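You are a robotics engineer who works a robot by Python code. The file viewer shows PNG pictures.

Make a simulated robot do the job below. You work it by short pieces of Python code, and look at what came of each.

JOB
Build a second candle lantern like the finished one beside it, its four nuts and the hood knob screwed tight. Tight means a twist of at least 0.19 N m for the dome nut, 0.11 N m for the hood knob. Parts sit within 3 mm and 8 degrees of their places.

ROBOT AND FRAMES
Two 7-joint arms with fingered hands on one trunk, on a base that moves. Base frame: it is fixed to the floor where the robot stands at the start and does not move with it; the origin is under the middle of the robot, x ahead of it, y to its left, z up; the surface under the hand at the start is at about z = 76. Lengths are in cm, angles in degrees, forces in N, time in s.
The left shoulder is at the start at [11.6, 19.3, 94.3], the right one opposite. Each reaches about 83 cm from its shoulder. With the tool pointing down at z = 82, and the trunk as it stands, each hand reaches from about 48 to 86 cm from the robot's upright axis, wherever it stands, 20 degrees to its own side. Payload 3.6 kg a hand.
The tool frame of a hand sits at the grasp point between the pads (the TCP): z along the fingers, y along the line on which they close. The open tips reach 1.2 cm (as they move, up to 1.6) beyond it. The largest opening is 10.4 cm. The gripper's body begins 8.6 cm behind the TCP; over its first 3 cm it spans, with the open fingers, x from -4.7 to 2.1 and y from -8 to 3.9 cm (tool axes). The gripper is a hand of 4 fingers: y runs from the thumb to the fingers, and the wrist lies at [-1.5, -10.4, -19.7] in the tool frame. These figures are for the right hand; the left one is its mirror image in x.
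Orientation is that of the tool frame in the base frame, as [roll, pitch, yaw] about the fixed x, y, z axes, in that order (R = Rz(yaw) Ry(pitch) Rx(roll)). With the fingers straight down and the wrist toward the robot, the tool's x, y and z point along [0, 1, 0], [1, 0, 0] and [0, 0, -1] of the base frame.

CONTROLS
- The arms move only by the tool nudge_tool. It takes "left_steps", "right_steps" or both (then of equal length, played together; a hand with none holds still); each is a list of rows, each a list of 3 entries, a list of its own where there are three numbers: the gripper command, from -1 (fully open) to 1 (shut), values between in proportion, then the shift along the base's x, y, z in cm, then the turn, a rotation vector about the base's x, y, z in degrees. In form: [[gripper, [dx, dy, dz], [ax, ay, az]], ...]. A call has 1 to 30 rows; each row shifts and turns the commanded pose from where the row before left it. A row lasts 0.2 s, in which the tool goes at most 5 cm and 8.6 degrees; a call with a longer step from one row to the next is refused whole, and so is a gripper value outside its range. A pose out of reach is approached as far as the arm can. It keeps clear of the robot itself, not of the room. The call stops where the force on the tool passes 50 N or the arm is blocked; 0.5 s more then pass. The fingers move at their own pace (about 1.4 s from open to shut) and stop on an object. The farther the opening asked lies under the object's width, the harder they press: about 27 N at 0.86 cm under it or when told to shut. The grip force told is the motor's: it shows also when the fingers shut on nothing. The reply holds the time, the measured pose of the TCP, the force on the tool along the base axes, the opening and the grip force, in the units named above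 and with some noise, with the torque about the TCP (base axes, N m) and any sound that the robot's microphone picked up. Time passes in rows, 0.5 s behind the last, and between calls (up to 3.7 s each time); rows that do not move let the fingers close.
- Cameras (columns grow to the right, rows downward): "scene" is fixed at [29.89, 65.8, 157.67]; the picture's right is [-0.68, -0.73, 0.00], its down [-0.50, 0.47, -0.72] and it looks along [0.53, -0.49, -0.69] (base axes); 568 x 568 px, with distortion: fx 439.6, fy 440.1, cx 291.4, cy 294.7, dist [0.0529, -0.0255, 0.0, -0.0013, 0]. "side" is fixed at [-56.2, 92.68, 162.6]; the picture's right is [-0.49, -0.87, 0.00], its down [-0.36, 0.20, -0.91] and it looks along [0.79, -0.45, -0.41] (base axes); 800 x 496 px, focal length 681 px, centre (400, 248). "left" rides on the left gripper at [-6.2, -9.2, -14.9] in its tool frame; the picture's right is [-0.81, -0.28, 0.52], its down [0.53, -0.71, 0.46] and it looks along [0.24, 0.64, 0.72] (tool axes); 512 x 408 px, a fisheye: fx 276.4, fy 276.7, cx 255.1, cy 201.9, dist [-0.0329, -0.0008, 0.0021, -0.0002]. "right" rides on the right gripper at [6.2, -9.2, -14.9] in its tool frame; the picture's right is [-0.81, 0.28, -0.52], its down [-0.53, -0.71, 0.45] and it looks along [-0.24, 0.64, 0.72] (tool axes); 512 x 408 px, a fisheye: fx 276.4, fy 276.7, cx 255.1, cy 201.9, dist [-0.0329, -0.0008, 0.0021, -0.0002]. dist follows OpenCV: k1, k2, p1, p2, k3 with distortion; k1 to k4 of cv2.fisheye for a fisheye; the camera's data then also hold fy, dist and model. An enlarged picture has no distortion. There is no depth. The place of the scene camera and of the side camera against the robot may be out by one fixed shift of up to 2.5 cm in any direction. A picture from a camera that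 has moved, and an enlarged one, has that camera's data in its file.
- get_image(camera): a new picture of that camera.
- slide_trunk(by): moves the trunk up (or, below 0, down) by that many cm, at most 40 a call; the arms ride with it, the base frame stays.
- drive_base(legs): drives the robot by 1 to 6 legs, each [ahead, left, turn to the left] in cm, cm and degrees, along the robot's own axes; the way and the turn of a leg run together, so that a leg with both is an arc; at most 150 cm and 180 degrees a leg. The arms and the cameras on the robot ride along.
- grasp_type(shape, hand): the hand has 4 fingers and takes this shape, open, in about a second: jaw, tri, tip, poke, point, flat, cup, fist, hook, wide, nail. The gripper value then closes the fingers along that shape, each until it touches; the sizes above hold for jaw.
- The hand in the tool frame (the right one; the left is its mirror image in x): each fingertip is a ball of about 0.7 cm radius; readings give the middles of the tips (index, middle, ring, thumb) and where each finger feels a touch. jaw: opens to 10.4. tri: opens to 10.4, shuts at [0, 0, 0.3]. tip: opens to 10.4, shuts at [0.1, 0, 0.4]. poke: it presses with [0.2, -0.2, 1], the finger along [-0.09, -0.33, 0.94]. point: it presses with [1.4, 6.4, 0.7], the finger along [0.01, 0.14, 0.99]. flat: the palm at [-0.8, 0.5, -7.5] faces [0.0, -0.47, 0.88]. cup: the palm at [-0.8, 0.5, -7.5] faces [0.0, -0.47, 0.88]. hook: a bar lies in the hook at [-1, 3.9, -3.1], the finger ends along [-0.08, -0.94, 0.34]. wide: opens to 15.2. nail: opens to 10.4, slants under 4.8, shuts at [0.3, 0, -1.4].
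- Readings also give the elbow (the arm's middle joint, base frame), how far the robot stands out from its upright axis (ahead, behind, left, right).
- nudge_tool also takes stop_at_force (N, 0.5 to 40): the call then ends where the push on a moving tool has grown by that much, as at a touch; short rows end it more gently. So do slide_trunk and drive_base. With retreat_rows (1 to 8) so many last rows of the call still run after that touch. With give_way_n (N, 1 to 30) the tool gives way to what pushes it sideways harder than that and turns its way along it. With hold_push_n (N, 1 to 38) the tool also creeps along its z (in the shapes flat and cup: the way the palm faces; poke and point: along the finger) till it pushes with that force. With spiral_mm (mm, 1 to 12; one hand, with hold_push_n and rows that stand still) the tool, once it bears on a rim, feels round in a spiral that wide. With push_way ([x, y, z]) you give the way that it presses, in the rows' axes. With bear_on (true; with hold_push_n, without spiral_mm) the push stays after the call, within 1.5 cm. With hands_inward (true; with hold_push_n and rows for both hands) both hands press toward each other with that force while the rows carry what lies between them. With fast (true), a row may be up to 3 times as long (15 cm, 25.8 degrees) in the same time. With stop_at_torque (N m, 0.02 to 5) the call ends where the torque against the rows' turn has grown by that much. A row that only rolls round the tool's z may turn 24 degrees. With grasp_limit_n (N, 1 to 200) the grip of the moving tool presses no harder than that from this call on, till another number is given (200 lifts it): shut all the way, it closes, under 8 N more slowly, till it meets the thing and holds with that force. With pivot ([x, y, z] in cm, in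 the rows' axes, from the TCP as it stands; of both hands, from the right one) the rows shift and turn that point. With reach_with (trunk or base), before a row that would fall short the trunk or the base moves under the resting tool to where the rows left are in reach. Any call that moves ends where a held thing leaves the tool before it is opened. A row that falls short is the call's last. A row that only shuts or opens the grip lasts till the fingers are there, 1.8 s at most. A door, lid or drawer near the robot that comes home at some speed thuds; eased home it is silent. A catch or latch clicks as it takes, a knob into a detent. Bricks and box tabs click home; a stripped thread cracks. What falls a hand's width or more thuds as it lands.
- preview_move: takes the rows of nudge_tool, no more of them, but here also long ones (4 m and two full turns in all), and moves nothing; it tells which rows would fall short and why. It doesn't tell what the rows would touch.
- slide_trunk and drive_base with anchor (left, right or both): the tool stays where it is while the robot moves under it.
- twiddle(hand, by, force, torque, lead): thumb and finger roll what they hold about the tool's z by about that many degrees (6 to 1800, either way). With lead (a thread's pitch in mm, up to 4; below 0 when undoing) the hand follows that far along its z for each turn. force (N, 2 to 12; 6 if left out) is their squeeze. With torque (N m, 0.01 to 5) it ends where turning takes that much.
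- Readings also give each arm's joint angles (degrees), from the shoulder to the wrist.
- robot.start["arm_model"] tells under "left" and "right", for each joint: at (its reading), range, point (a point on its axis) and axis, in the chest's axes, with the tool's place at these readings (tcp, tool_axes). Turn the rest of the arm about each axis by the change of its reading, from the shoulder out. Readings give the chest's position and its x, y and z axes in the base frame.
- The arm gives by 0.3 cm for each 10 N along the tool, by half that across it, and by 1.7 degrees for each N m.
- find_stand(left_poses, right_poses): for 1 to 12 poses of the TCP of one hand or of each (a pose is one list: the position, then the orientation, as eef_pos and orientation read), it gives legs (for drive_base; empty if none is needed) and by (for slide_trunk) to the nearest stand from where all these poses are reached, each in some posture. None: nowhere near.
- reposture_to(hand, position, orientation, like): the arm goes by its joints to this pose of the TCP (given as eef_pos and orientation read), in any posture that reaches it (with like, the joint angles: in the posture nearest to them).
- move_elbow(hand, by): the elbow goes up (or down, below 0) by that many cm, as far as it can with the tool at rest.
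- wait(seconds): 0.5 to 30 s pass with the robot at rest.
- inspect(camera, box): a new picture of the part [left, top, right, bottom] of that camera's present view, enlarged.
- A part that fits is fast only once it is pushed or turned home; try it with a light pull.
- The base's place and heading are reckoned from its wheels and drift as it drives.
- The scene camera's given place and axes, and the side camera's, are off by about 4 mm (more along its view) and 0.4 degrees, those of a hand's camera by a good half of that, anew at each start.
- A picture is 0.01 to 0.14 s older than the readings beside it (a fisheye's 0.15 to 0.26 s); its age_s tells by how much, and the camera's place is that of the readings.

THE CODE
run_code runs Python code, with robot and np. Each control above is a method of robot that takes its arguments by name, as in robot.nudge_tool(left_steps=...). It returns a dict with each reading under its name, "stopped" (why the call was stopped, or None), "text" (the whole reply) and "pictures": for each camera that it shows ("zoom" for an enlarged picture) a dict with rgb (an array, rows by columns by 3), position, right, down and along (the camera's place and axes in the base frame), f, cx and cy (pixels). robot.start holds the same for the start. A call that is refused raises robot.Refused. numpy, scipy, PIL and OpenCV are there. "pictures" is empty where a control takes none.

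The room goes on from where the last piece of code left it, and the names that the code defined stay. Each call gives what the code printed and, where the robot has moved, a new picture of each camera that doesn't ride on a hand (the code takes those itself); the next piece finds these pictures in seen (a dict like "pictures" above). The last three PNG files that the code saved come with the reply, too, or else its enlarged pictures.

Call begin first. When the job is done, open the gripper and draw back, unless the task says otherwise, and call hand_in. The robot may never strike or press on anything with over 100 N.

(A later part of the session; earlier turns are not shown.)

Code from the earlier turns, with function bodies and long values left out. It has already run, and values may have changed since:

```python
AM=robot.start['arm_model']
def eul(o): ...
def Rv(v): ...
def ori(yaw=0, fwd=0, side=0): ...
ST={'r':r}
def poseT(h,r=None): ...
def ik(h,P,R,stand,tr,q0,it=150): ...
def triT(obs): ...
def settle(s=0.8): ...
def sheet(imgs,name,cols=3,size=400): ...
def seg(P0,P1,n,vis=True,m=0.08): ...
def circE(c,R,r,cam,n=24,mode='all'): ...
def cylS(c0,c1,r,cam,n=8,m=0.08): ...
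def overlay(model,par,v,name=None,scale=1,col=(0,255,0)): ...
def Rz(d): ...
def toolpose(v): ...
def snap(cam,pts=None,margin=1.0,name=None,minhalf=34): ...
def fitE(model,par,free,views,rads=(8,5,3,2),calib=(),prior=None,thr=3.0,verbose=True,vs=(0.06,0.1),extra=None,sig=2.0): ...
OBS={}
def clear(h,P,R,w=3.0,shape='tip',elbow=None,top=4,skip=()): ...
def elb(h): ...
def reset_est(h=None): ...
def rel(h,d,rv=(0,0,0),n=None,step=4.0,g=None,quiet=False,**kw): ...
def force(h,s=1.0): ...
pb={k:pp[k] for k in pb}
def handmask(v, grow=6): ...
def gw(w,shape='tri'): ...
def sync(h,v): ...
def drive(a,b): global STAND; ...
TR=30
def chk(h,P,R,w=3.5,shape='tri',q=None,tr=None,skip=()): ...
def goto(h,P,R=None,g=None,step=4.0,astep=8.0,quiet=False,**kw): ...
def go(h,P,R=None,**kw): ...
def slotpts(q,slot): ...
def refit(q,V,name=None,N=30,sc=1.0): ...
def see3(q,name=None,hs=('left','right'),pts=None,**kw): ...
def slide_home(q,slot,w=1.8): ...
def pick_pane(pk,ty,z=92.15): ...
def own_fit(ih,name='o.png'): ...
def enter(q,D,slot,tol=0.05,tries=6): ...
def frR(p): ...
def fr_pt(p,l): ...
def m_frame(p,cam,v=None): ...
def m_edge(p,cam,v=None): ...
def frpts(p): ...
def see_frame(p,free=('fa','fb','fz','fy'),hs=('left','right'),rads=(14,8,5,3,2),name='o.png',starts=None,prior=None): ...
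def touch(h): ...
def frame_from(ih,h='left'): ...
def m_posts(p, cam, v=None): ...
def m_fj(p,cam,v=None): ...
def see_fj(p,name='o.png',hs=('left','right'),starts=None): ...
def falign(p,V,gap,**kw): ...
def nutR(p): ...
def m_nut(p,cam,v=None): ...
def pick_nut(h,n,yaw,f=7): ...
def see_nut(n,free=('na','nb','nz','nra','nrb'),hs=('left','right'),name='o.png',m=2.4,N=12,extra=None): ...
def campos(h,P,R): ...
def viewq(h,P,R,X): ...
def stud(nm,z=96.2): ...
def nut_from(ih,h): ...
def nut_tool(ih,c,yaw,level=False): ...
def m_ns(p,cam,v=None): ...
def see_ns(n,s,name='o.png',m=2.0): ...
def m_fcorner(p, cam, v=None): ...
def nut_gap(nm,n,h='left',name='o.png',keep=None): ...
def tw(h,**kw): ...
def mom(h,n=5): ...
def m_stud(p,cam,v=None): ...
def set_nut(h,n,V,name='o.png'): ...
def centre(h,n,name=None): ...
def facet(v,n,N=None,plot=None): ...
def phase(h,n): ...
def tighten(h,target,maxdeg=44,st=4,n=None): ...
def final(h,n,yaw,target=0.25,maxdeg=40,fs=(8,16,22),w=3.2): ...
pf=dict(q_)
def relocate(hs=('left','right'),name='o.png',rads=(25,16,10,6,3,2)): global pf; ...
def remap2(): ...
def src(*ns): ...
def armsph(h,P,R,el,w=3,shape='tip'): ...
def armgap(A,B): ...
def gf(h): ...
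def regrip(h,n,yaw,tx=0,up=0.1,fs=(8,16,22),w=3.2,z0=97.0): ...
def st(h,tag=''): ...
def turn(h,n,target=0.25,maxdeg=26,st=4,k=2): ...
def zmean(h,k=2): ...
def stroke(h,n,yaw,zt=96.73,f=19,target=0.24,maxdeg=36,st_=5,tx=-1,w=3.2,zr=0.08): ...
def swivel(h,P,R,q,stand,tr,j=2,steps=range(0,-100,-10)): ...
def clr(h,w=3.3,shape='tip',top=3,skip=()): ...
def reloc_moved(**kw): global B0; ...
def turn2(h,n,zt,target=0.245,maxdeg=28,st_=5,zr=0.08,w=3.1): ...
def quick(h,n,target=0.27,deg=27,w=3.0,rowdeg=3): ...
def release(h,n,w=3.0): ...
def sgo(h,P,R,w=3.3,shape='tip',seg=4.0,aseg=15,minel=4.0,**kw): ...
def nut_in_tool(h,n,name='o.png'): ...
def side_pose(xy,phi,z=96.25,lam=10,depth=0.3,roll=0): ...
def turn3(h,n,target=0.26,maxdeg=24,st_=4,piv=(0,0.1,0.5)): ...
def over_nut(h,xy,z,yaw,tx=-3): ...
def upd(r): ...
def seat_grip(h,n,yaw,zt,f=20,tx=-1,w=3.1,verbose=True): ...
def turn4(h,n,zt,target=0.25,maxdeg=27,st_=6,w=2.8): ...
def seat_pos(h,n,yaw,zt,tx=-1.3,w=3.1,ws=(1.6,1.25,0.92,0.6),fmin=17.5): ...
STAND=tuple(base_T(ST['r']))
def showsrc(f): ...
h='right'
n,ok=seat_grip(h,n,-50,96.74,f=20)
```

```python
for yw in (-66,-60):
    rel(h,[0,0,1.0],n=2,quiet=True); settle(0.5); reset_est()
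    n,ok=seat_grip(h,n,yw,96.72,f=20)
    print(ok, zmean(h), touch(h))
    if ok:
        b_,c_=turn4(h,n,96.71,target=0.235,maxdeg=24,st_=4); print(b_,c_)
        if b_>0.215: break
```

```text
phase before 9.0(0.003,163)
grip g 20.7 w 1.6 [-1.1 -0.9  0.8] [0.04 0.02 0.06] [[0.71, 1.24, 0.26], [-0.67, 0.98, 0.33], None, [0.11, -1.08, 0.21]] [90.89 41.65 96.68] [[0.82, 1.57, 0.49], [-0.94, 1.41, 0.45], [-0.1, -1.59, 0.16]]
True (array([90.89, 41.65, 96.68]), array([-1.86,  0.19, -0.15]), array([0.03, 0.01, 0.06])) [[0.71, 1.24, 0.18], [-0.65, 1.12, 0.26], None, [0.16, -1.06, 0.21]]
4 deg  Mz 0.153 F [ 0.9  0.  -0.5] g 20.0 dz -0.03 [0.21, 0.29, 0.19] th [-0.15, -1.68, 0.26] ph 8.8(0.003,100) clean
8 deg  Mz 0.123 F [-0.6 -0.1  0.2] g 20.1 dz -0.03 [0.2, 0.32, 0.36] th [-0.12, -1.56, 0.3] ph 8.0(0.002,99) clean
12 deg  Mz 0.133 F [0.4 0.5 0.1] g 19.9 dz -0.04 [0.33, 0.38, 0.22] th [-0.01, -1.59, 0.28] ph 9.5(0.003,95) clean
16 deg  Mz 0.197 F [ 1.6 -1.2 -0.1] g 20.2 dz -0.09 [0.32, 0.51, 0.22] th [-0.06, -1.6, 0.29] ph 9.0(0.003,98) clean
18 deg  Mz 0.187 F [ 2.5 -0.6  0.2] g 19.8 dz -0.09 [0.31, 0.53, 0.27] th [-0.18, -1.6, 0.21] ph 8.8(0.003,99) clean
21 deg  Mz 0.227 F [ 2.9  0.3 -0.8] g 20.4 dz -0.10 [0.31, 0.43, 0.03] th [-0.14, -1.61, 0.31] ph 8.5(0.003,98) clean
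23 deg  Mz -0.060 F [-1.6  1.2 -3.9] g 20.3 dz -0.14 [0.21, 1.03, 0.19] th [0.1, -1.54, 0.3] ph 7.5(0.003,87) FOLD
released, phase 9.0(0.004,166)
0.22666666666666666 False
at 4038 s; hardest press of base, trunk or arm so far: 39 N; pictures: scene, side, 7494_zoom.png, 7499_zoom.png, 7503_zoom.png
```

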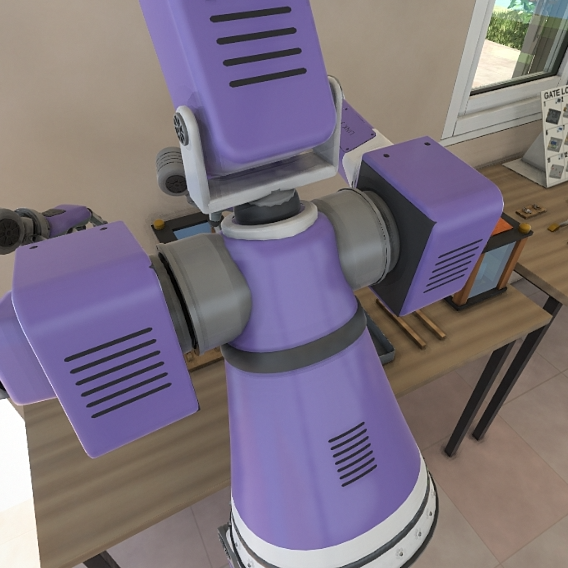

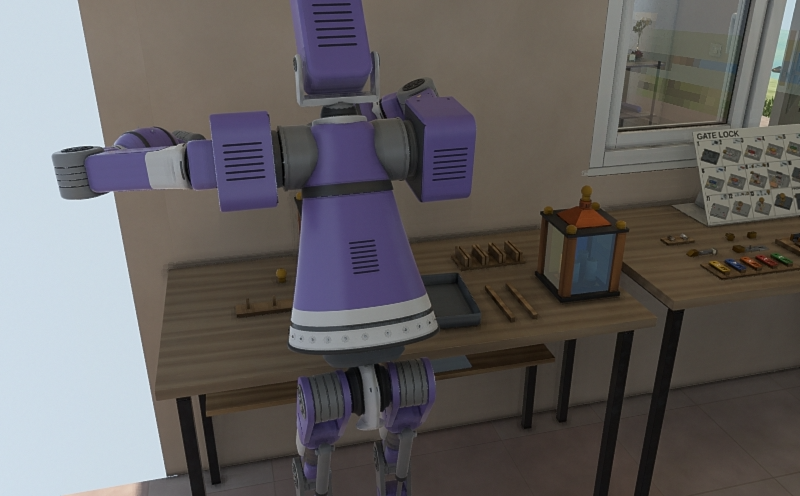

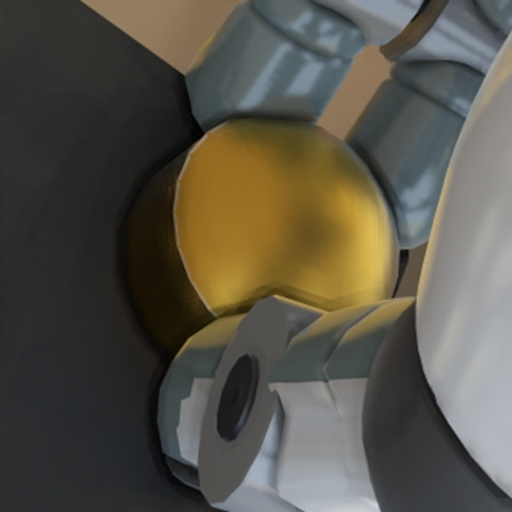

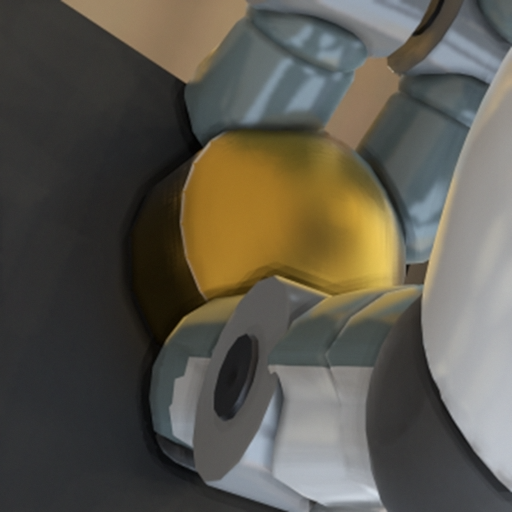

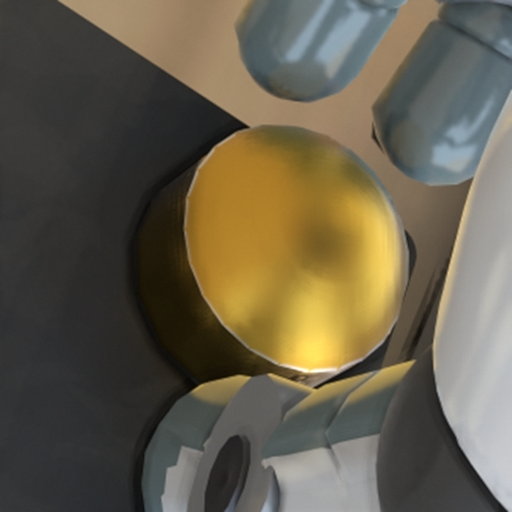

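```python
rel(h,[0,0,2.5],n=3,quiet=True); settle(0.5); reset_est()
rel(h,[0,0,4],n=3,quiet=True); settle(0.5); reset_est()
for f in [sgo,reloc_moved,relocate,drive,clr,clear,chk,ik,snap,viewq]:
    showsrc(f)
print(OBS)
```

```text
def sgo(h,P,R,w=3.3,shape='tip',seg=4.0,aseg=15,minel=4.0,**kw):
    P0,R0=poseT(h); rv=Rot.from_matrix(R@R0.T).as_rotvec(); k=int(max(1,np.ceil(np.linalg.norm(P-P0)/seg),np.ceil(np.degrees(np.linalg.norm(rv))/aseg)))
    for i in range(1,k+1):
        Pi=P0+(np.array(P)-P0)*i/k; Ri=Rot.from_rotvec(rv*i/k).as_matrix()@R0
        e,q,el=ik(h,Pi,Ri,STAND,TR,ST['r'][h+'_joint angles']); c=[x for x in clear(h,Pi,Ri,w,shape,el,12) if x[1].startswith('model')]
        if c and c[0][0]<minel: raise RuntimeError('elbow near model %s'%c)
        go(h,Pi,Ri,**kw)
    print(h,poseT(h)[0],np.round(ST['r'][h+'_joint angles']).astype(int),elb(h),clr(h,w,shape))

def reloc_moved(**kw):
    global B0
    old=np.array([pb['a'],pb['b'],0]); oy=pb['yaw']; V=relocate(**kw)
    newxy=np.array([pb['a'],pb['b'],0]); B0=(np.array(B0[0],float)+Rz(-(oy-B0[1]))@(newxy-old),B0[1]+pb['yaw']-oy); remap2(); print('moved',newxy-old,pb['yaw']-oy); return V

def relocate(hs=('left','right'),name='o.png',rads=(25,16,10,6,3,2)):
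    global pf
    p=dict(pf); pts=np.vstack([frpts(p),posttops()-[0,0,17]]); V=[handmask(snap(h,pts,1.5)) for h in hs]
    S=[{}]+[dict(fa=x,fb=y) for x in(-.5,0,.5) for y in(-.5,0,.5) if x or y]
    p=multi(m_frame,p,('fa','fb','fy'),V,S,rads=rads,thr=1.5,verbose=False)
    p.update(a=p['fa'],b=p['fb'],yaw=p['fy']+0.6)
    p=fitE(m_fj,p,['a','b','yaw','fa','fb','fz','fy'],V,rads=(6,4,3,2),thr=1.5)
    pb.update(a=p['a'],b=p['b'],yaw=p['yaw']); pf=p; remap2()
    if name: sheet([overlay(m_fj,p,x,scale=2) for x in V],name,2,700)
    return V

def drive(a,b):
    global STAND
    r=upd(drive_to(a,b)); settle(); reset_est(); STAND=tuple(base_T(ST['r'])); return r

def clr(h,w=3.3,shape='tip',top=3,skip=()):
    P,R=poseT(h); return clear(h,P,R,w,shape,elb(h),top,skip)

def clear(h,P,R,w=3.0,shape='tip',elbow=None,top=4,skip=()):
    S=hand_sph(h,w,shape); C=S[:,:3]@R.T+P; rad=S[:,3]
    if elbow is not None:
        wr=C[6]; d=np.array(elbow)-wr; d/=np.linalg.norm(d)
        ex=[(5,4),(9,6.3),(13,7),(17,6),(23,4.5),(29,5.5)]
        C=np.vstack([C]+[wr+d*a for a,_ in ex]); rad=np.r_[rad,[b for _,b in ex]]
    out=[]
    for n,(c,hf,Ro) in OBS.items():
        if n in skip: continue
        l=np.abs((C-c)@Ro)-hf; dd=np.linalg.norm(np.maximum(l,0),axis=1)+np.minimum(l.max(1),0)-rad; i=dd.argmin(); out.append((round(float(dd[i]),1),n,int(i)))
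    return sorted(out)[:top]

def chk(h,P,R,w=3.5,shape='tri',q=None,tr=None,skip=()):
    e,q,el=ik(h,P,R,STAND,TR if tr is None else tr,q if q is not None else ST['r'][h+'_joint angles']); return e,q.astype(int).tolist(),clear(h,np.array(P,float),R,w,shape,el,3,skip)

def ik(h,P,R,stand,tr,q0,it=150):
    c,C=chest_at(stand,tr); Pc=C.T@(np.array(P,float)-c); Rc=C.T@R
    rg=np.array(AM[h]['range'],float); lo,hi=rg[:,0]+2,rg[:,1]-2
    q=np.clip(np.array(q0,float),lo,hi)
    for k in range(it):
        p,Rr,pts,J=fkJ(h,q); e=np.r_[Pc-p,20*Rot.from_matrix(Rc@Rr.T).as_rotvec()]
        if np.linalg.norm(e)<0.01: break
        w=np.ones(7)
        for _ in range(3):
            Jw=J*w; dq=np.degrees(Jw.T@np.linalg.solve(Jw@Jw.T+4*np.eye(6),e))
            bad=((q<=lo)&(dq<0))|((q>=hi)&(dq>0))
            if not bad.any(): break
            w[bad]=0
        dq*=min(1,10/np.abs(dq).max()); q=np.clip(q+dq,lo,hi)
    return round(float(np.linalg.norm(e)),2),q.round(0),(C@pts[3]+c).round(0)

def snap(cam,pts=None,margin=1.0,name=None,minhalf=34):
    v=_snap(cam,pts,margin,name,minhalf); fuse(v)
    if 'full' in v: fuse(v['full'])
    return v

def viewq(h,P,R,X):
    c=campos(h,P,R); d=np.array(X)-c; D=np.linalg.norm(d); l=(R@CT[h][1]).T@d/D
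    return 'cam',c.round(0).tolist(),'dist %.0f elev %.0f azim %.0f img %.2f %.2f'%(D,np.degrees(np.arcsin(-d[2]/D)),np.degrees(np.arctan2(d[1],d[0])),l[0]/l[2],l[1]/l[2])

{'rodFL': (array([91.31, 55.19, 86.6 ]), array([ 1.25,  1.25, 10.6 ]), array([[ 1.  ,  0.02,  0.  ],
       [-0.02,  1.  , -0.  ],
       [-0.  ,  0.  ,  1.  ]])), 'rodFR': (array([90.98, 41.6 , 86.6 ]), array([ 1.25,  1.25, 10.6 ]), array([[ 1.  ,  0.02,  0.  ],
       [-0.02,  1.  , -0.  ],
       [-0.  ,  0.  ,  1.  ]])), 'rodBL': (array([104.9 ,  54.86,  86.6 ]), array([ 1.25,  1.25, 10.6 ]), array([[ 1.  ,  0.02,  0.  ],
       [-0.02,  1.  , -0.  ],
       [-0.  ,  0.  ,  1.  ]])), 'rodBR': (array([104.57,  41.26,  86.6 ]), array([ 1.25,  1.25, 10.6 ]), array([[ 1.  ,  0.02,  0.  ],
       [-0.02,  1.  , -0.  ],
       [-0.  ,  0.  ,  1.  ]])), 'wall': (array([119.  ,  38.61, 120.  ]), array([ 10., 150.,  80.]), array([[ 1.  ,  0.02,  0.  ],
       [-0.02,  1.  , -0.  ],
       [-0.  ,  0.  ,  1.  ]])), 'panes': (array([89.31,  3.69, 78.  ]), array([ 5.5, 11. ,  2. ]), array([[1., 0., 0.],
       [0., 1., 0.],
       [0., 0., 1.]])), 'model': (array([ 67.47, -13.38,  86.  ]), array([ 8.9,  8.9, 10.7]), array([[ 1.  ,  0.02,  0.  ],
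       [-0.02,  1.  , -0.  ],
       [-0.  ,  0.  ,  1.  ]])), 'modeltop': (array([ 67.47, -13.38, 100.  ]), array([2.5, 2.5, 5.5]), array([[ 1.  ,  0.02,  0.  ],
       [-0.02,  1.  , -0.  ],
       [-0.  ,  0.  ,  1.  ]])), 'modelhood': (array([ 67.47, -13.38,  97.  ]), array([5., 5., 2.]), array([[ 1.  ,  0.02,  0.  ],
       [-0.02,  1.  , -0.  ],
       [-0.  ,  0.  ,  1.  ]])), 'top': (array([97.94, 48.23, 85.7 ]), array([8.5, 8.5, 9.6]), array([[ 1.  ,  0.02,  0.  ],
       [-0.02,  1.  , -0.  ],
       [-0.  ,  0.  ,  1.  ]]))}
at 4041 s; hardest press of base, trunk or arm so far: 39 N; pictures: scene, side
```

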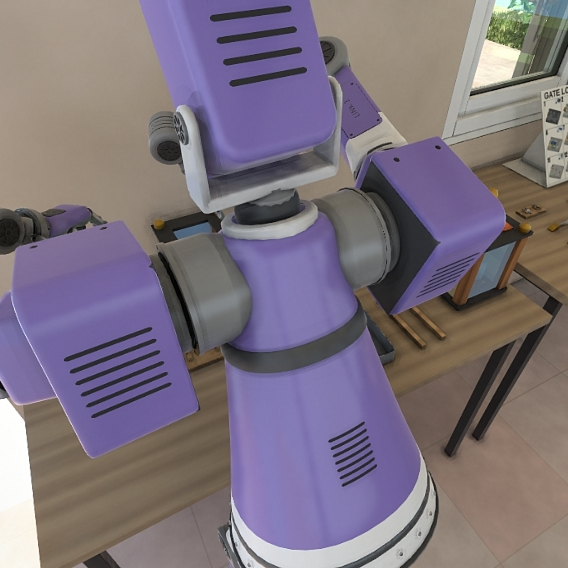

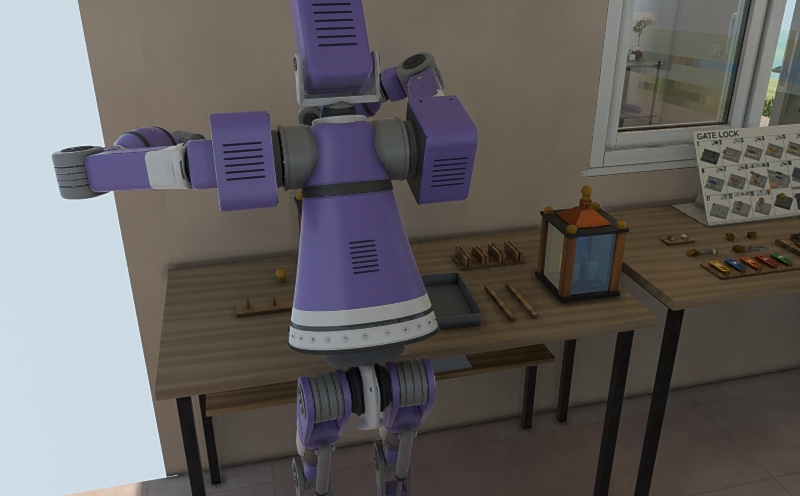

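```python
print(poseT('right'), elb('right'))
sgo('right',np.array([90,38,106.]),ori(0,0,5),3.0,'tri')
sgo('right',np.array([90,28,105.]),ori(40,0,12),3.0,'tri')
settle(0.5)
V=reloc_moved()
print(pb,pf)
```

```text
(array([ 90.92,  41.65, 103.39]), array([[ 1.  ,  0.01, -0.  ],
       [ 0.01, -1.  , -0.02],
       [-0.  ,  0.02, -1.  ]])) [ 76.16  28.62 132.45]
right [ 89.93  37.97 105.95] [ 141   52 -125  125   62  -57   84] [ 65.48  10.93 133.89] [(7.8, 'rodFR', 24), (9.7, 'top', 24), (13.2, 'rodBR', 24)]
right [ 90.27  28.05 105.1 ] [ 133   75 -119  106  116  -40  -19] [ 56.94   4.93 127.  ] [(12.1, 'rodFR', 24), (13.1, 'top', 24), (13.3, 'wall', 12)]
a=97.997(0.05) b=48.229(0.06) yaw=-1.400(0.08) fa=97.923(0.05) fb=48.290(0.06) fz=95.284(0.03) fy=-1.278(0.12) | n,med [(477, 0.61), (467, 0.52)]
moved [0.06 0.   0.  ] 0.0035182312360679813
{'a': np.float64(97.99703357224949), 'b': np.float64(48.228916855596914), 'yaw': np.float64(-1.3995984859099548), 'zb': 77.22, 'hb': np.float64(8.541082220693674), 's': np.float64(6.799086794242293), 'hr': np.float64(0.39751885271137166), 'zt': np.float64(96.14247466255418), 'rs': np.float64(0.3031678920318812)} {'a': np.float64(97.99703357224949), 'b': np.float64(48.228916855596914), 'yaw': np.float64(-1.3995984859099548), 'zb': 77.22, 'hb': np.float64(8.541082220693674), 's': np.float64(6.799086794242293), 'hr': np.float64(0.39751885271137166), 'zt': np.float64(96.14247466255418), 'rs': np.float64(0.3031678920318812), 'fa': np.float64(97.9232874296571), 'fb': np.float64(48.28978100383287), 'fz': np.float64(95.28376675750077), 'fy': np.float64(-1.2784322079414392), 'fra': np.float64(0.0865650766335986), 'frb': np.float64(-0.11205985888461857), 'fo': 8.5, 'fi': 4.41, 'ft': 0.8, 'fs': 6.8, 'fr': 0.35}
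at 4050 s; hardest press of base, trunk or arm so far: 39 N; pictures: scene, side, o.png
```

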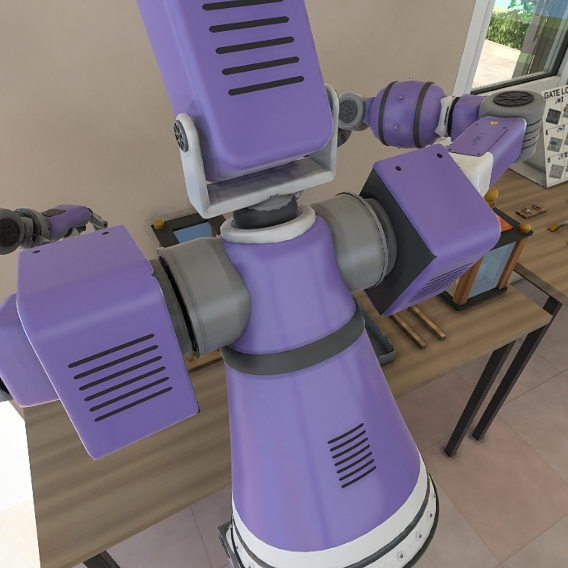

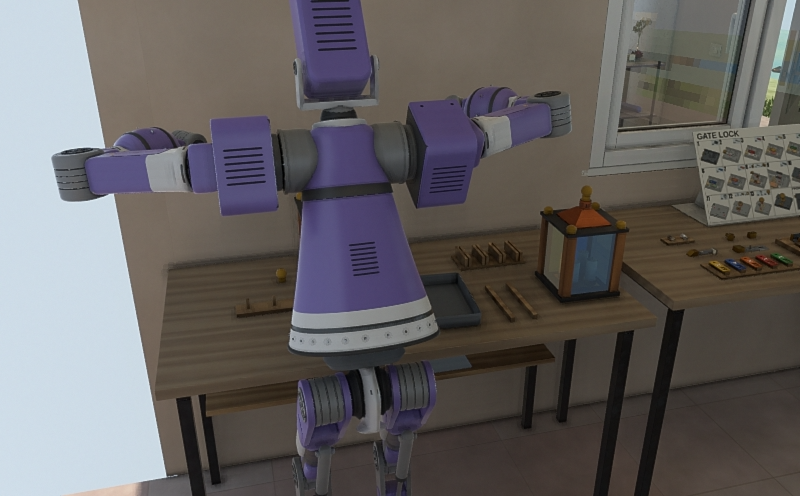

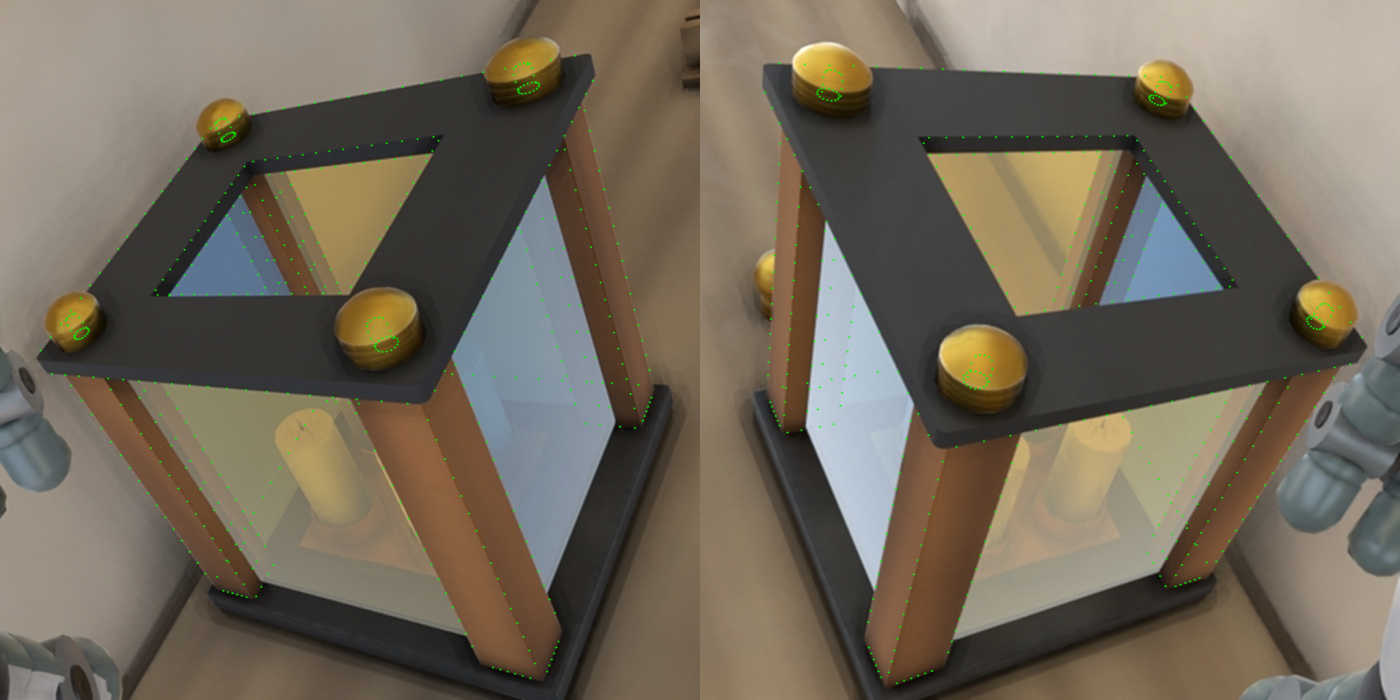

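```python
drive(15,47)
print(STAND, poseT('left')[0], poseT('right')[0])
v1=snap('scene',[[58.8,46.4,76],[58.8,46.4,84]],9)
v2=snap('side',[[68,-13.5,95],[68,-13.5,106]],9)
v3=snap('left',[[58.8,46.4,76],[58.8,46.4,84]],9)
v4=snap('right',[[58.8,46.4,76],[58.8,46.4,84]],9)
sheet([v['rgb'] for v in (v1,v2,v3,v4)],'o.png',2,600)
```

```text
drive None [14.64 46.45 -0.6 ]
(np.float64(14.615648201458646), np.float64(46.44897552854313), -0.5999999999999996) [ 62.8   63.03 103.98] [ 62.95  21.05 104.86]
at 4054 s; hardest press of base, trunk or arm so far: 39 N; pictures: scene, side, o.png
```

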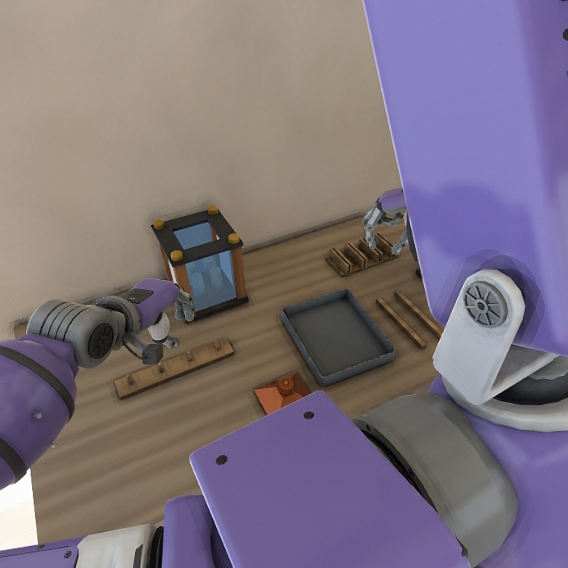

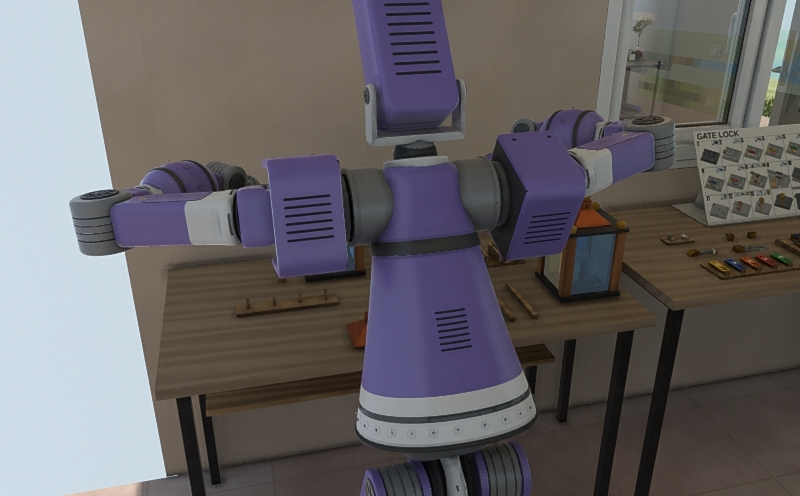

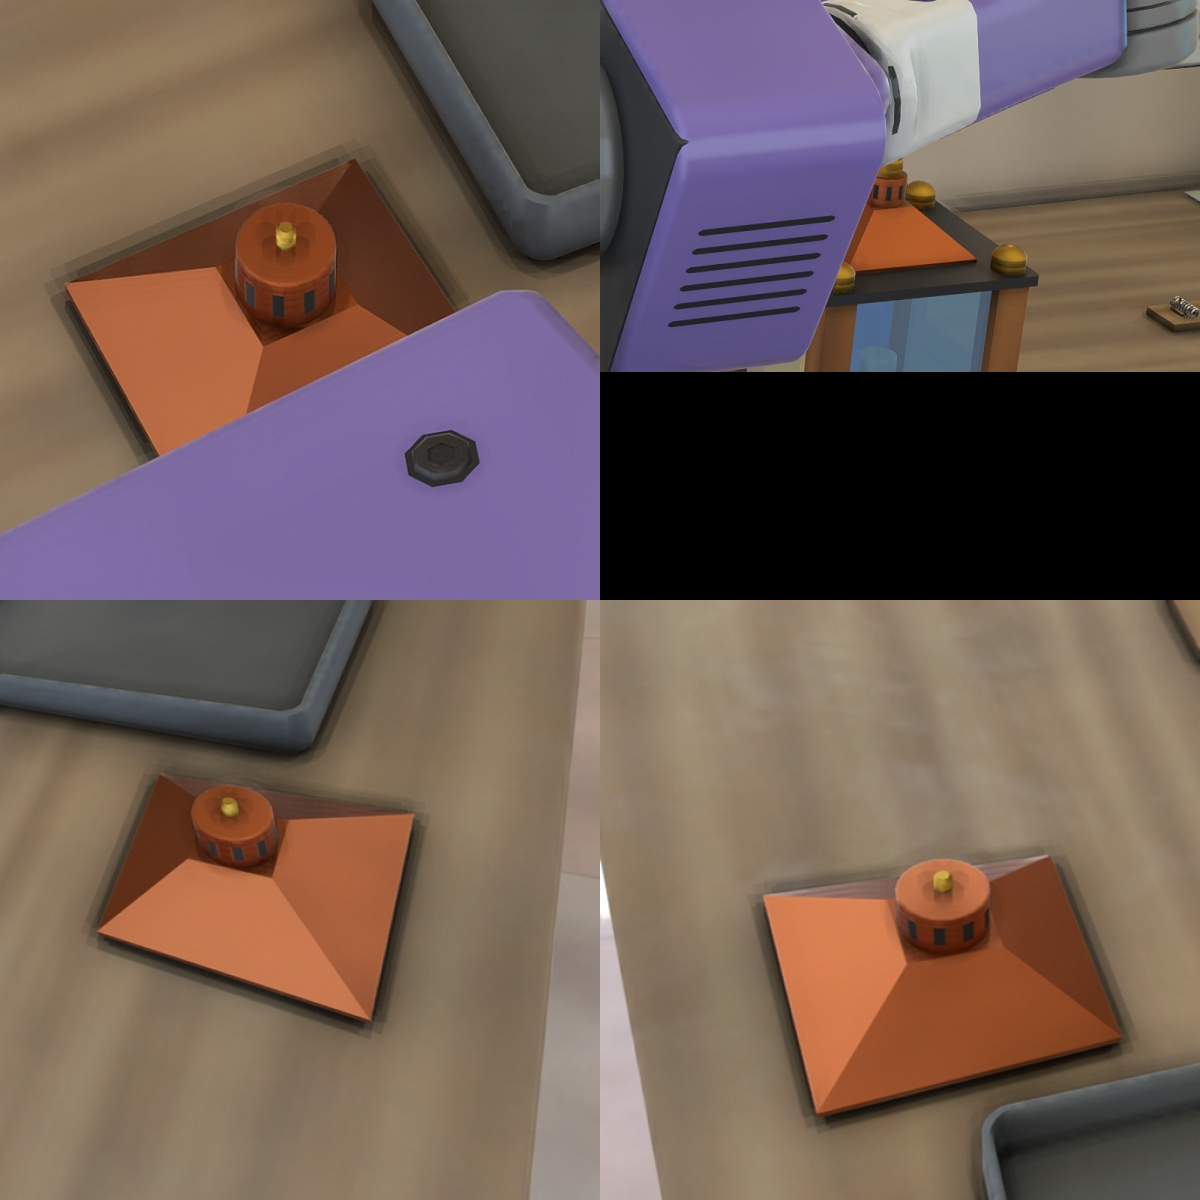

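```python
s_=v3['rgb'].shape[1]/600
prs={'--':((413,214),(218,512)),'-+':((371,421),(164,295)),'++':((98,333),(451,255)),'+-':((160,175),(520,438)),'stud':((229,202),(342,275))}
HC={}
for k,(l,r) in prs.items():
    HC[k],e=triT([(v3,l[0]*s_,l[1]*s_),(v4,r[0]*s_,r[1]*s_)]); print(k,HC[k],e)
def hoodR(p): return Rv([p['hra'],p['hrb'],0])@Rz(p['hy'])
def m_hood(p,cam,v=None):
    R=hoodR(p); c=np.array([p['ha'],p['hb'],p['hz']]); L=[]; o,i,H,t=p['ho'],p['hi'],p['hh'],p['ht']
    fv=[]
    for k in range(4):
        Q=R@Rz(90*k); lk=(cam-c)@Q; fv.append((lk[0]-o)*H+lk[2]*(o-i)>0)
    for k in range(4):
        Q=R@Rz(90*k); lk=(cam-c)@Q; outv=lk[0]>o
        L.append(seg(c+Q@[o,-o,0],c+Q@[o,o,0],18,fv[k] and not outv,0.06))
        L.append(seg(c+Q@[o,-o,-t],c+Q@[o,o,-t],18,outv,0.06))
        L.append(seg(c+Q@[o,o,0],c+Q@[i,i,H],10,fv[k] or fv[(k+1)%4],0.1))
        L.append(seg(c+Q@[i,-i,H],c+Q@[i,i,H],6,lk[0]>0.3*np.hypot(lk[0],lk[1]) and lk[2]>H,0.1))
    ax=R[:,2]; top=c+ax*p['ch']
    L+=cylS(c+ax*H,top,p['cr'],cam,6,0.15)+circE(top,R,p['cr'],cam,28,'all' if (cam-top)@ax>0 else 'front')
    if p.get('stud',1): L+=cylS(top,c+ax*p['sh'],p['sr'],cam,4,0.25)+circE(c+ax*p['sh'],R,p['sr'],cam,12,'back')
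    return L
c=np.mean([HC[k] for k in('--','-+','++','+-')],0); e1=(HC['++']+HC['+-']-HC['-+']-HC['--'])/2
HD=dict(ha=c[0],hb=c[1],hz=c[2],hy=np.degrees(np.arctan2(e1[1],e1[0])),hra=0,hrb=0,ho=np.linalg.norm(e1)/2,hi=1.6,hh=3.2,ht=0.15,cr=1.45,ch=5.2,sr=0.28,sh=HC['stud'][2]-c[2])
print(HD)
sheet([overlay(m_hood,HD,x,scale=2) for x in (v3,v4)],'o.png',2,700)
```

```text
-- [52.87 40.84 76.73] [0.07, 0.07]
-+ [53.19 51.25 76.66] [0.1, 0.1]
++ [63.62 50.9  76.58] [0.11, 0.11]
+- [63.21 40.48 76.58] [0.03, 0.03]
stud [58.19 45.85 82.78] [0.07, 0.07]
{'ha': np.float64(58.219235736082055), 'hb': np.float64(45.86653877828172), 'hz': np.float64(76.63910625485164), 'hy': np.float64(-1.9598509535084345), 'hra': 0, 'hrb': 0, 'ho': np.float64(5.194902733493324), 'hi': 1.6, 'hh': 3.2, 'ht': 0.15, 'cr': 1.45, 'ch': 5.2, 'sr': 0.28, 'sh': np.float64(6.1404584160258935)}
at 4054 s; hardest press of base, trunk or arm so far: 39 N; pictures: o.png
```

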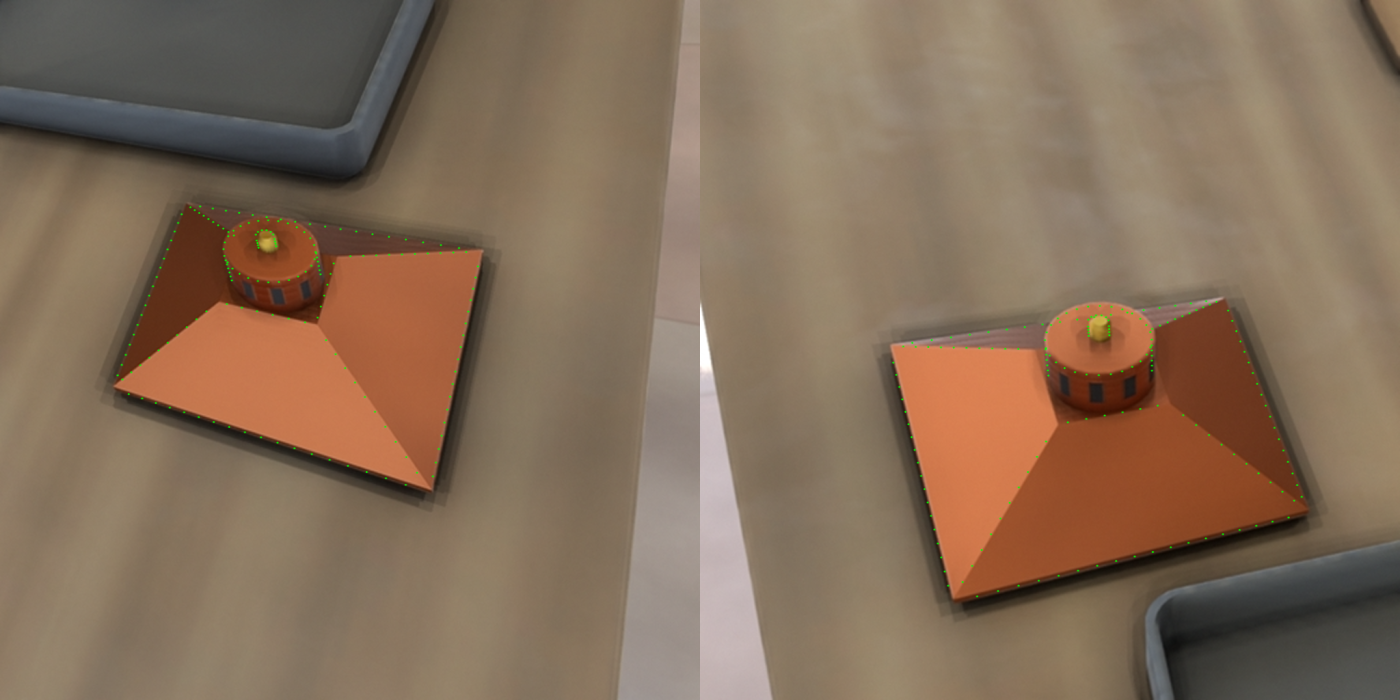

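```python
HD=fitE(m_hood,HD,['ha','hb','hz','hy','ho','hi','hh','cr','ch','sh','sr','ht'],[v3,v4],rads=(5,3,2,2),prior=dict(ht=0.05,sr=0.05,sh=0.2,ch=0.2,hh=0.2,hi=0.1,cr=0.1))
for h in ('right','left'):
    sg=1 if h=='right' else -1
    for yw in (0,15,30,45,60):
        R=ori(sg*yw); q0=ST['r'][h+'_joint angles']; out=[]
        for P,S in (([58.2,45.9,92],STAND),([58.2,45.9,81.3],STAND),([58.2,45.9,106],STAND),([97.9,48.3,100],(38,50,0)),([97.9,48.3,100],(30,48,0))):
            e,q,el=ik(h,P,R,S,TR,q0); q0=q; out.append((e,q.astype(int).tolist(),el.astype(int).tolist()))
        print(h,yw); [print('   ',o) for o in out]
print(AM['right']['range'])
```

```text
ha=58.214(0.07) hb=45.853(0.07) hz=76.765(0.14) hy=-1.960(0.14) ho=5.205(0.02) hi=1.590(0.02) hh=3.087(0.05) cr=1.494(0.01) ch=5.246(0.04) sh=5.962(0.07) sr=0.289(0.02) ht=0.094(0.04) | n,med [(176, 0.18), (167, 0.28)]
right 0
    (0.0, [108, 22, -113, 118, 38, -79, 109], [49, 17, 122])
    (0.0, [96, 18, -120, 106, 26, -72, 113], [48, 19, 116])
    (0.01, [123, 26, -101, 124, 60, -85, 101], [48, 16, 131])
    (0.01, [114, 20, -105, 86, 58, -65, 78], [73, 23, 126])
    (0.0, [111, 7, -102, 55, 66, -57, 59], [66, 28, 124])
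right 15
    (0.0, [108, 27, -114, 120, 36, -68, 95], [48, 15, 123])
    (0.0, [95, 23, -119, 107, 21, -61, 99], [47, 17, 116])
    (0.0, [125, 31, -104, 125, 59, -72, 87], [46, 13, 131])
    (0.0, [116, 23, -107, 87, 63, -53, 62], [72, 21, 127])
    (0.01, [111, 10, -104, 55, 76, -48, 40], [66, 26, 125])
right 30
    (0.0, [109, 31, -115, 119, 37, -55, 79], [47, 13, 123])
    (0.0, [95, 28, -118, 106, 22, -49, 83], [46, 15, 116])
    (0.0, [128, 34, -107, 125, 63, -59, 71], [45, 12, 132])
    (0.0, [118, 25, -111, 84, 75, -42, 40], [72, 20, 128])
    (0.0, [111, 10, -105, 51, 92, -43, 14], [66, 26, 125])
right 45
    (0.0, [111, 34, -117, 116, 43, -42, 61], [46, 12, 124])
    (0.0, [96, 30, -118, 104, 28, -36, 65], [46, 14, 116])
    (0.01, [133, 36, -114, 122, 71, -45, 51], [44, 11, 134])
    (0.0, [119, 25, -113, 79, 95, -36, 10], [72, 20, 128])
    (0.01, [109, 9, -103, 42, 109, -45, -17], [66, 27, 124])
right 60
    (0.01, [116, 33, -122, 112, 59, -28, 37], [47, 12, 126])
    (0.0, [99, 29, -121, 99, 44, -23, 40], [47, 14, 118])
    (0.0, [137, 35, -120, 117, 90, -33, 23], [44, 11, 136])
    (0.0, [116, 24, -110, 72, 114, -40, -22], [72, 21, 127])
    (0.01, [106, -2, -98, 16, 125, -59, -52], [66, 33, 122])
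left 0
    (0.0, [81, 26, -85, 118, 26, -94, 87], [45, 76, 111])
    (0.0, [72, 24, -92, 105, 14, -81, 90], [43, 75, 106])
    (0.0, [93, 23, -71, 123, 44, -109, 84], [48, 75, 117])
    (0.01, [93, 15, -74, 82, 39, -82, 64], [73, 74, 116])
    (0.0, [97, 7, -73, 56, 43, -69, 49], [65, 68, 118])
left 15
    (0.0, [83, 31, -86, 119, 29, -82, 75], [45, 79, 112])
    (0.0, [73, 28, -93, 107, 16, -70, 77], [43, 78, 107])
    (0.0, [96, 29, -74, 125, 49, -95, 73], [48, 78, 119])
    (0.0, [95, 19, -77, 83, 47, -71, 50], [72, 77, 117])
    (0.0, [98, 11, -75, 56, 54, -61, 33], [65, 70, 119])
left 30
    (0.0, [85, 35, -87, 119, 34, -69, 60], [44, 81, 113])
    (0.0, [74, 32, -92, 106, 22, -57, 62], [42, 79, 108])
    (0.0, [100, 34, -77, 125, 55, -81, 59], [47, 81, 120])
    (0.0, [97, 21, -80, 81, 58, -62, 33], [72, 78, 119])
    (0.0, [99, 12, -77, 52, 68, -55, 11], [65, 71, 120])
left 45
    (0.0, [87, 38, -89, 116, 44, -57, 43], [44, 82, 115])
    (0.0, [77, 34, -93, 104, 32, -46, 43], [43, 80, 109])
    (0.0, [103, 38, -80, 122, 65, -69, 42], [46, 82, 122])
    (0.01, [99, 22, -82, 77, 73, -55, 11], [72, 78, 119])
    (0.0, [101, 10, -77, 43, 85, -55, -16], [66, 70, 120])
left 60
    (0.0, [91, 39, -91, 112, 58, -48, 21], [44, 83, 116])
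    (0.01, [80, 34, -96, 100, 49, -37, 19], [43, 81, 111])
    (0.0, [106, 40, -84, 118, 77, -60, 21], [45, 83, 123])
    (0.0, [101, 21, -83, 69, 89, -54, -15], [73, 78, 120])
    (0.01, [103, 0, -75, 19, 101, -61, -49], [66, 64, 122])
[[-66.0, 170.0], [-23.0, 147.0], [-147.0, 147.0], [2.0, 144.0], [-164.0, 164.0], [-115.0, 115.0], [-172.0, 172.0]]
at 4054 s; hardest press of base, trunk or arm so far: 39 N; pictures: none, as the robot has not moved
```

```python
h='right'
def hpts_(p): 
    R=hoodR(p); c=np.array([p['ha'],p['hb'],p['hz']]); o=p['ho']
    return np.array([c+R@[x*o,y*o,0] for x in(-1,1) for y in(-1,1)]+[c+R@[0,0,p['sh']]])
def see_hood(p,hs=('left','right'),free=('ha','hb','hz','hy'),name='o.png',rads=(14,8,5,3,2),m=1.0,extra=None,**kw):
    pts=hpts_(p) if extra is None else np.vstack([hpts_(p),extra]); V=[handmask(snap(x,pts,m)) for x in hs]
    p=fitE(m_hood,p,list(free),V,rads=rads,**kw)
    if name: sheet([overlay(m_hood,p,x,scale=2) for x in V],name,2,700)
    return p,V
go('left',np.array([62,68,92.]),ori(-45,5,-15))
sgo(h,np.array([58.2,45.9,100.]),ori(25),4.2,'tri',g=gw(4.2))
sgo(h,np.array([58.2,45.9,87.]),ori(25),4.2,'tri')
settle(0.6)
HD,V=see_hood(HD)
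```

```text
right [58.07 45.85 99.9 ] [ 122   32 -113  125   50  -60   83] [ 46.74  13.05 129.36] [(26.3, 'top', 30), (26.6, 'rodFR', 30), (27.2, 'rodFL', 30)]
right [58.13 45.91 86.94] [ 104   28 -120  115   28  -56   90] [ 47.53  14.95 120.3 ] [(25.2, 'top', 30), (25.9, 'rodFR', 30), (26.6, 'rodFL', 30)]
ha=58.192(0.06) hb=45.774(0.06) hz=76.854(0.06) hy=-1.961(0.13) | n,med [(155, 0.46), (140, 0.43)]
at 4063 s; hardest press of base, trunk or arm so far: 39 N; pictures: scene, side, o.png
```

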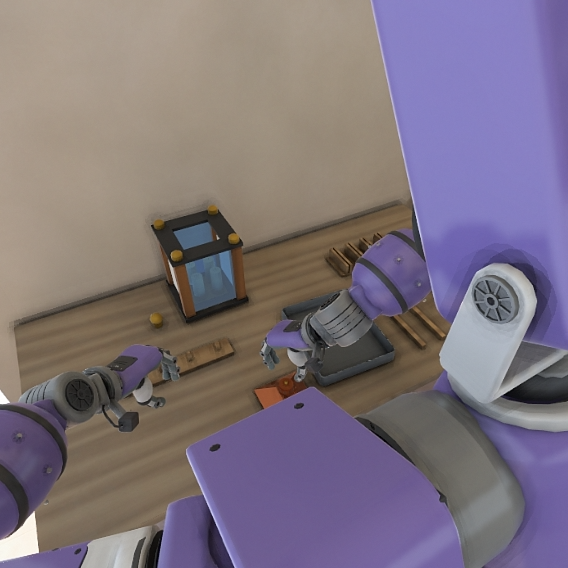

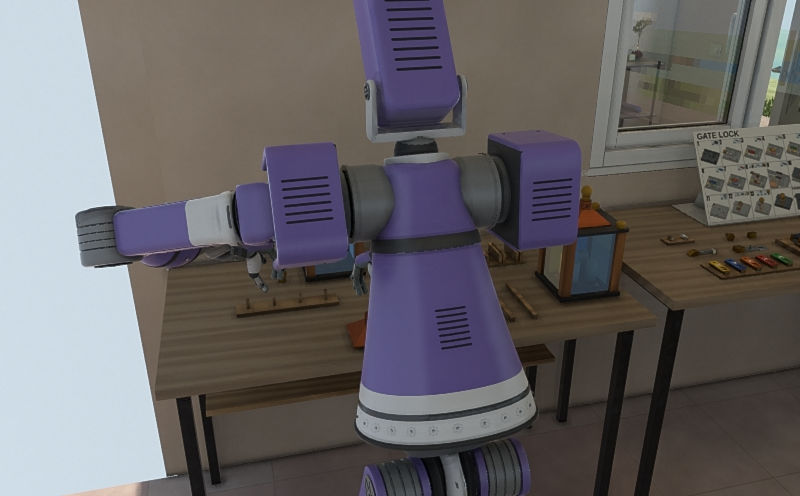

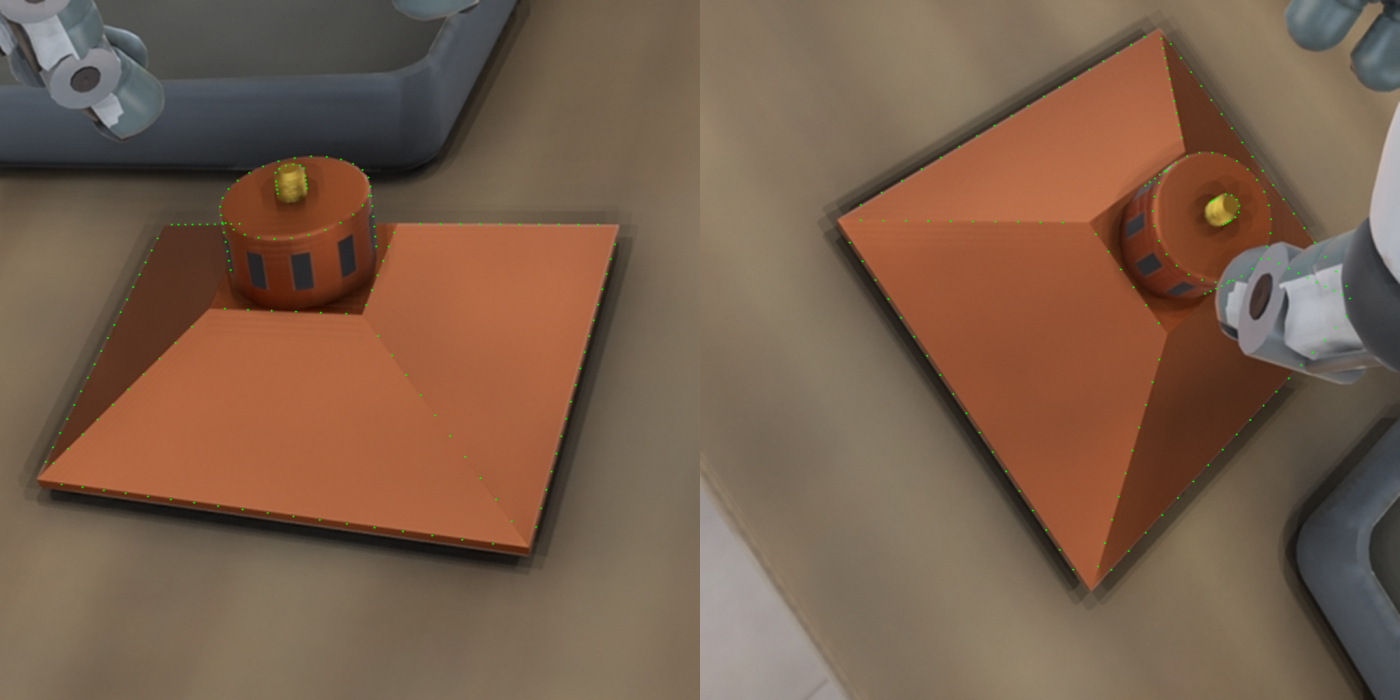

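```python
HD['ht']=0.2
HD=fitE(m_hood,HD,['ha','hb','hz','hy','ho','hi','hh','cr','ch','sh','sr','ht'],V+[v3,v4],rads=(4,3,2,2),prior=dict(ht=0.05,sr=0.05,sh=0.2,ch=0.2,hh=0.2,hi=0.1,cr=0.1))
sync(h,V[1])
R=ori(25); P=np.array([HD['ha'],HD['hb'],HD['hz']+HD['hh']+1.38])-R@np.array([0.02,0,0])
go(h,P+[0,0,2.5],R,step=1.5); settle(0.4)
r=goto(h,P,R,step=0.4,stop_at_force=2.5); settle(0.5)
HD,V=see_hood(HD); print(toolpose(V[1])[0], force(h))
```

```text
ha=58.187(0.05) hb=45.816(0.05) hz=76.872(0.08) hy=-1.957(0.10) ho=5.195(0.01) hi=1.589(0.01) hh=3.091(0.03) cr=1.494(0.01) ch=5.233(0.03) sh=5.945(0.05) sr=0.293(0.01) ht=0.102(0.04) | n,med [(155, 0.43), (138, 0.38), (176, 0.21), (167, 0.29)]
Traceback (most recent call last):
  File "code320", line 5, in <module>
    go(h,P+[0,0,2.5],R,step=1.5); settle(0.4)
                                  ~~~~~~^^^^^
  File "code22", line 34, in settle
    def settle(s=0.8): return upd(robot.wait(seconds=s))
                                  ~~~~~~~~~~^^^^^^^^^^^
Refused: 0.4 is not a number from 0.5 to 30
at 4064 s; hardest press of base, trunk or arm so far: 39 N; pictures: scene, side
```

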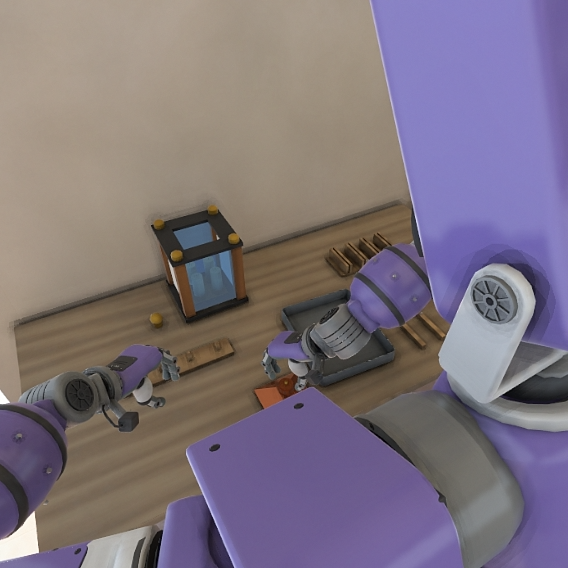

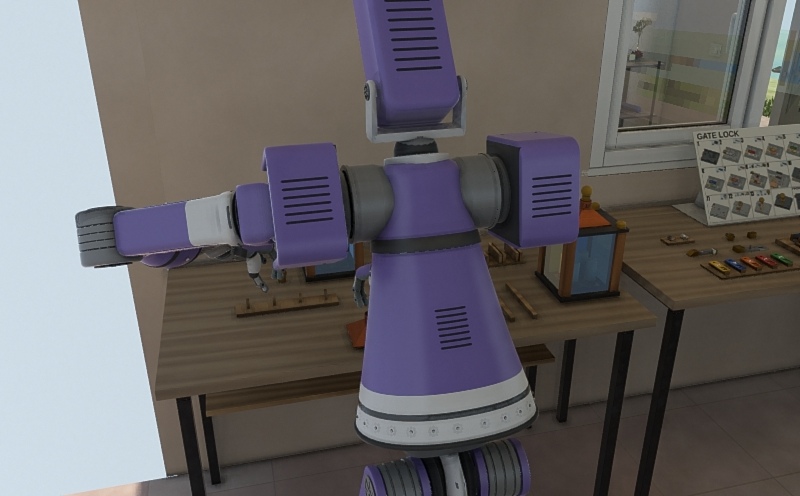

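```python
settle(0.5)
r=goto(h,P,R,step=0.4,stop_at_force=2.5); settle(0.5)
HD,V=see_hood(HD); print(toolpose(V[1])[0], P, force(h))
```

```text
right t=4067 stop None T [58.17 45.69 81.39] rv [-0.2  0.1 25.1] F [0.6 0.4 0.1] M [ 0.02 -0.    0.  ] w 4.33 f 0.0 j [  96   26 -121  108   20  -53   91]
ha=58.194(0.06) hb=45.793(0.06) hz=76.938(0.06) hy=-1.985(0.14) | n,med [(152, 0.59), (107, 0.32)]
[58.29 45.73 81.37] [58.2  45.8  81.34] (array([ 0.46, -0.19, -0.9 ]), array([-0.01,  0.04, -0.03]))
at 4068 s; hardest press of base, trunk or arm so far: 39 N; pictures: scene, side, o.png
```

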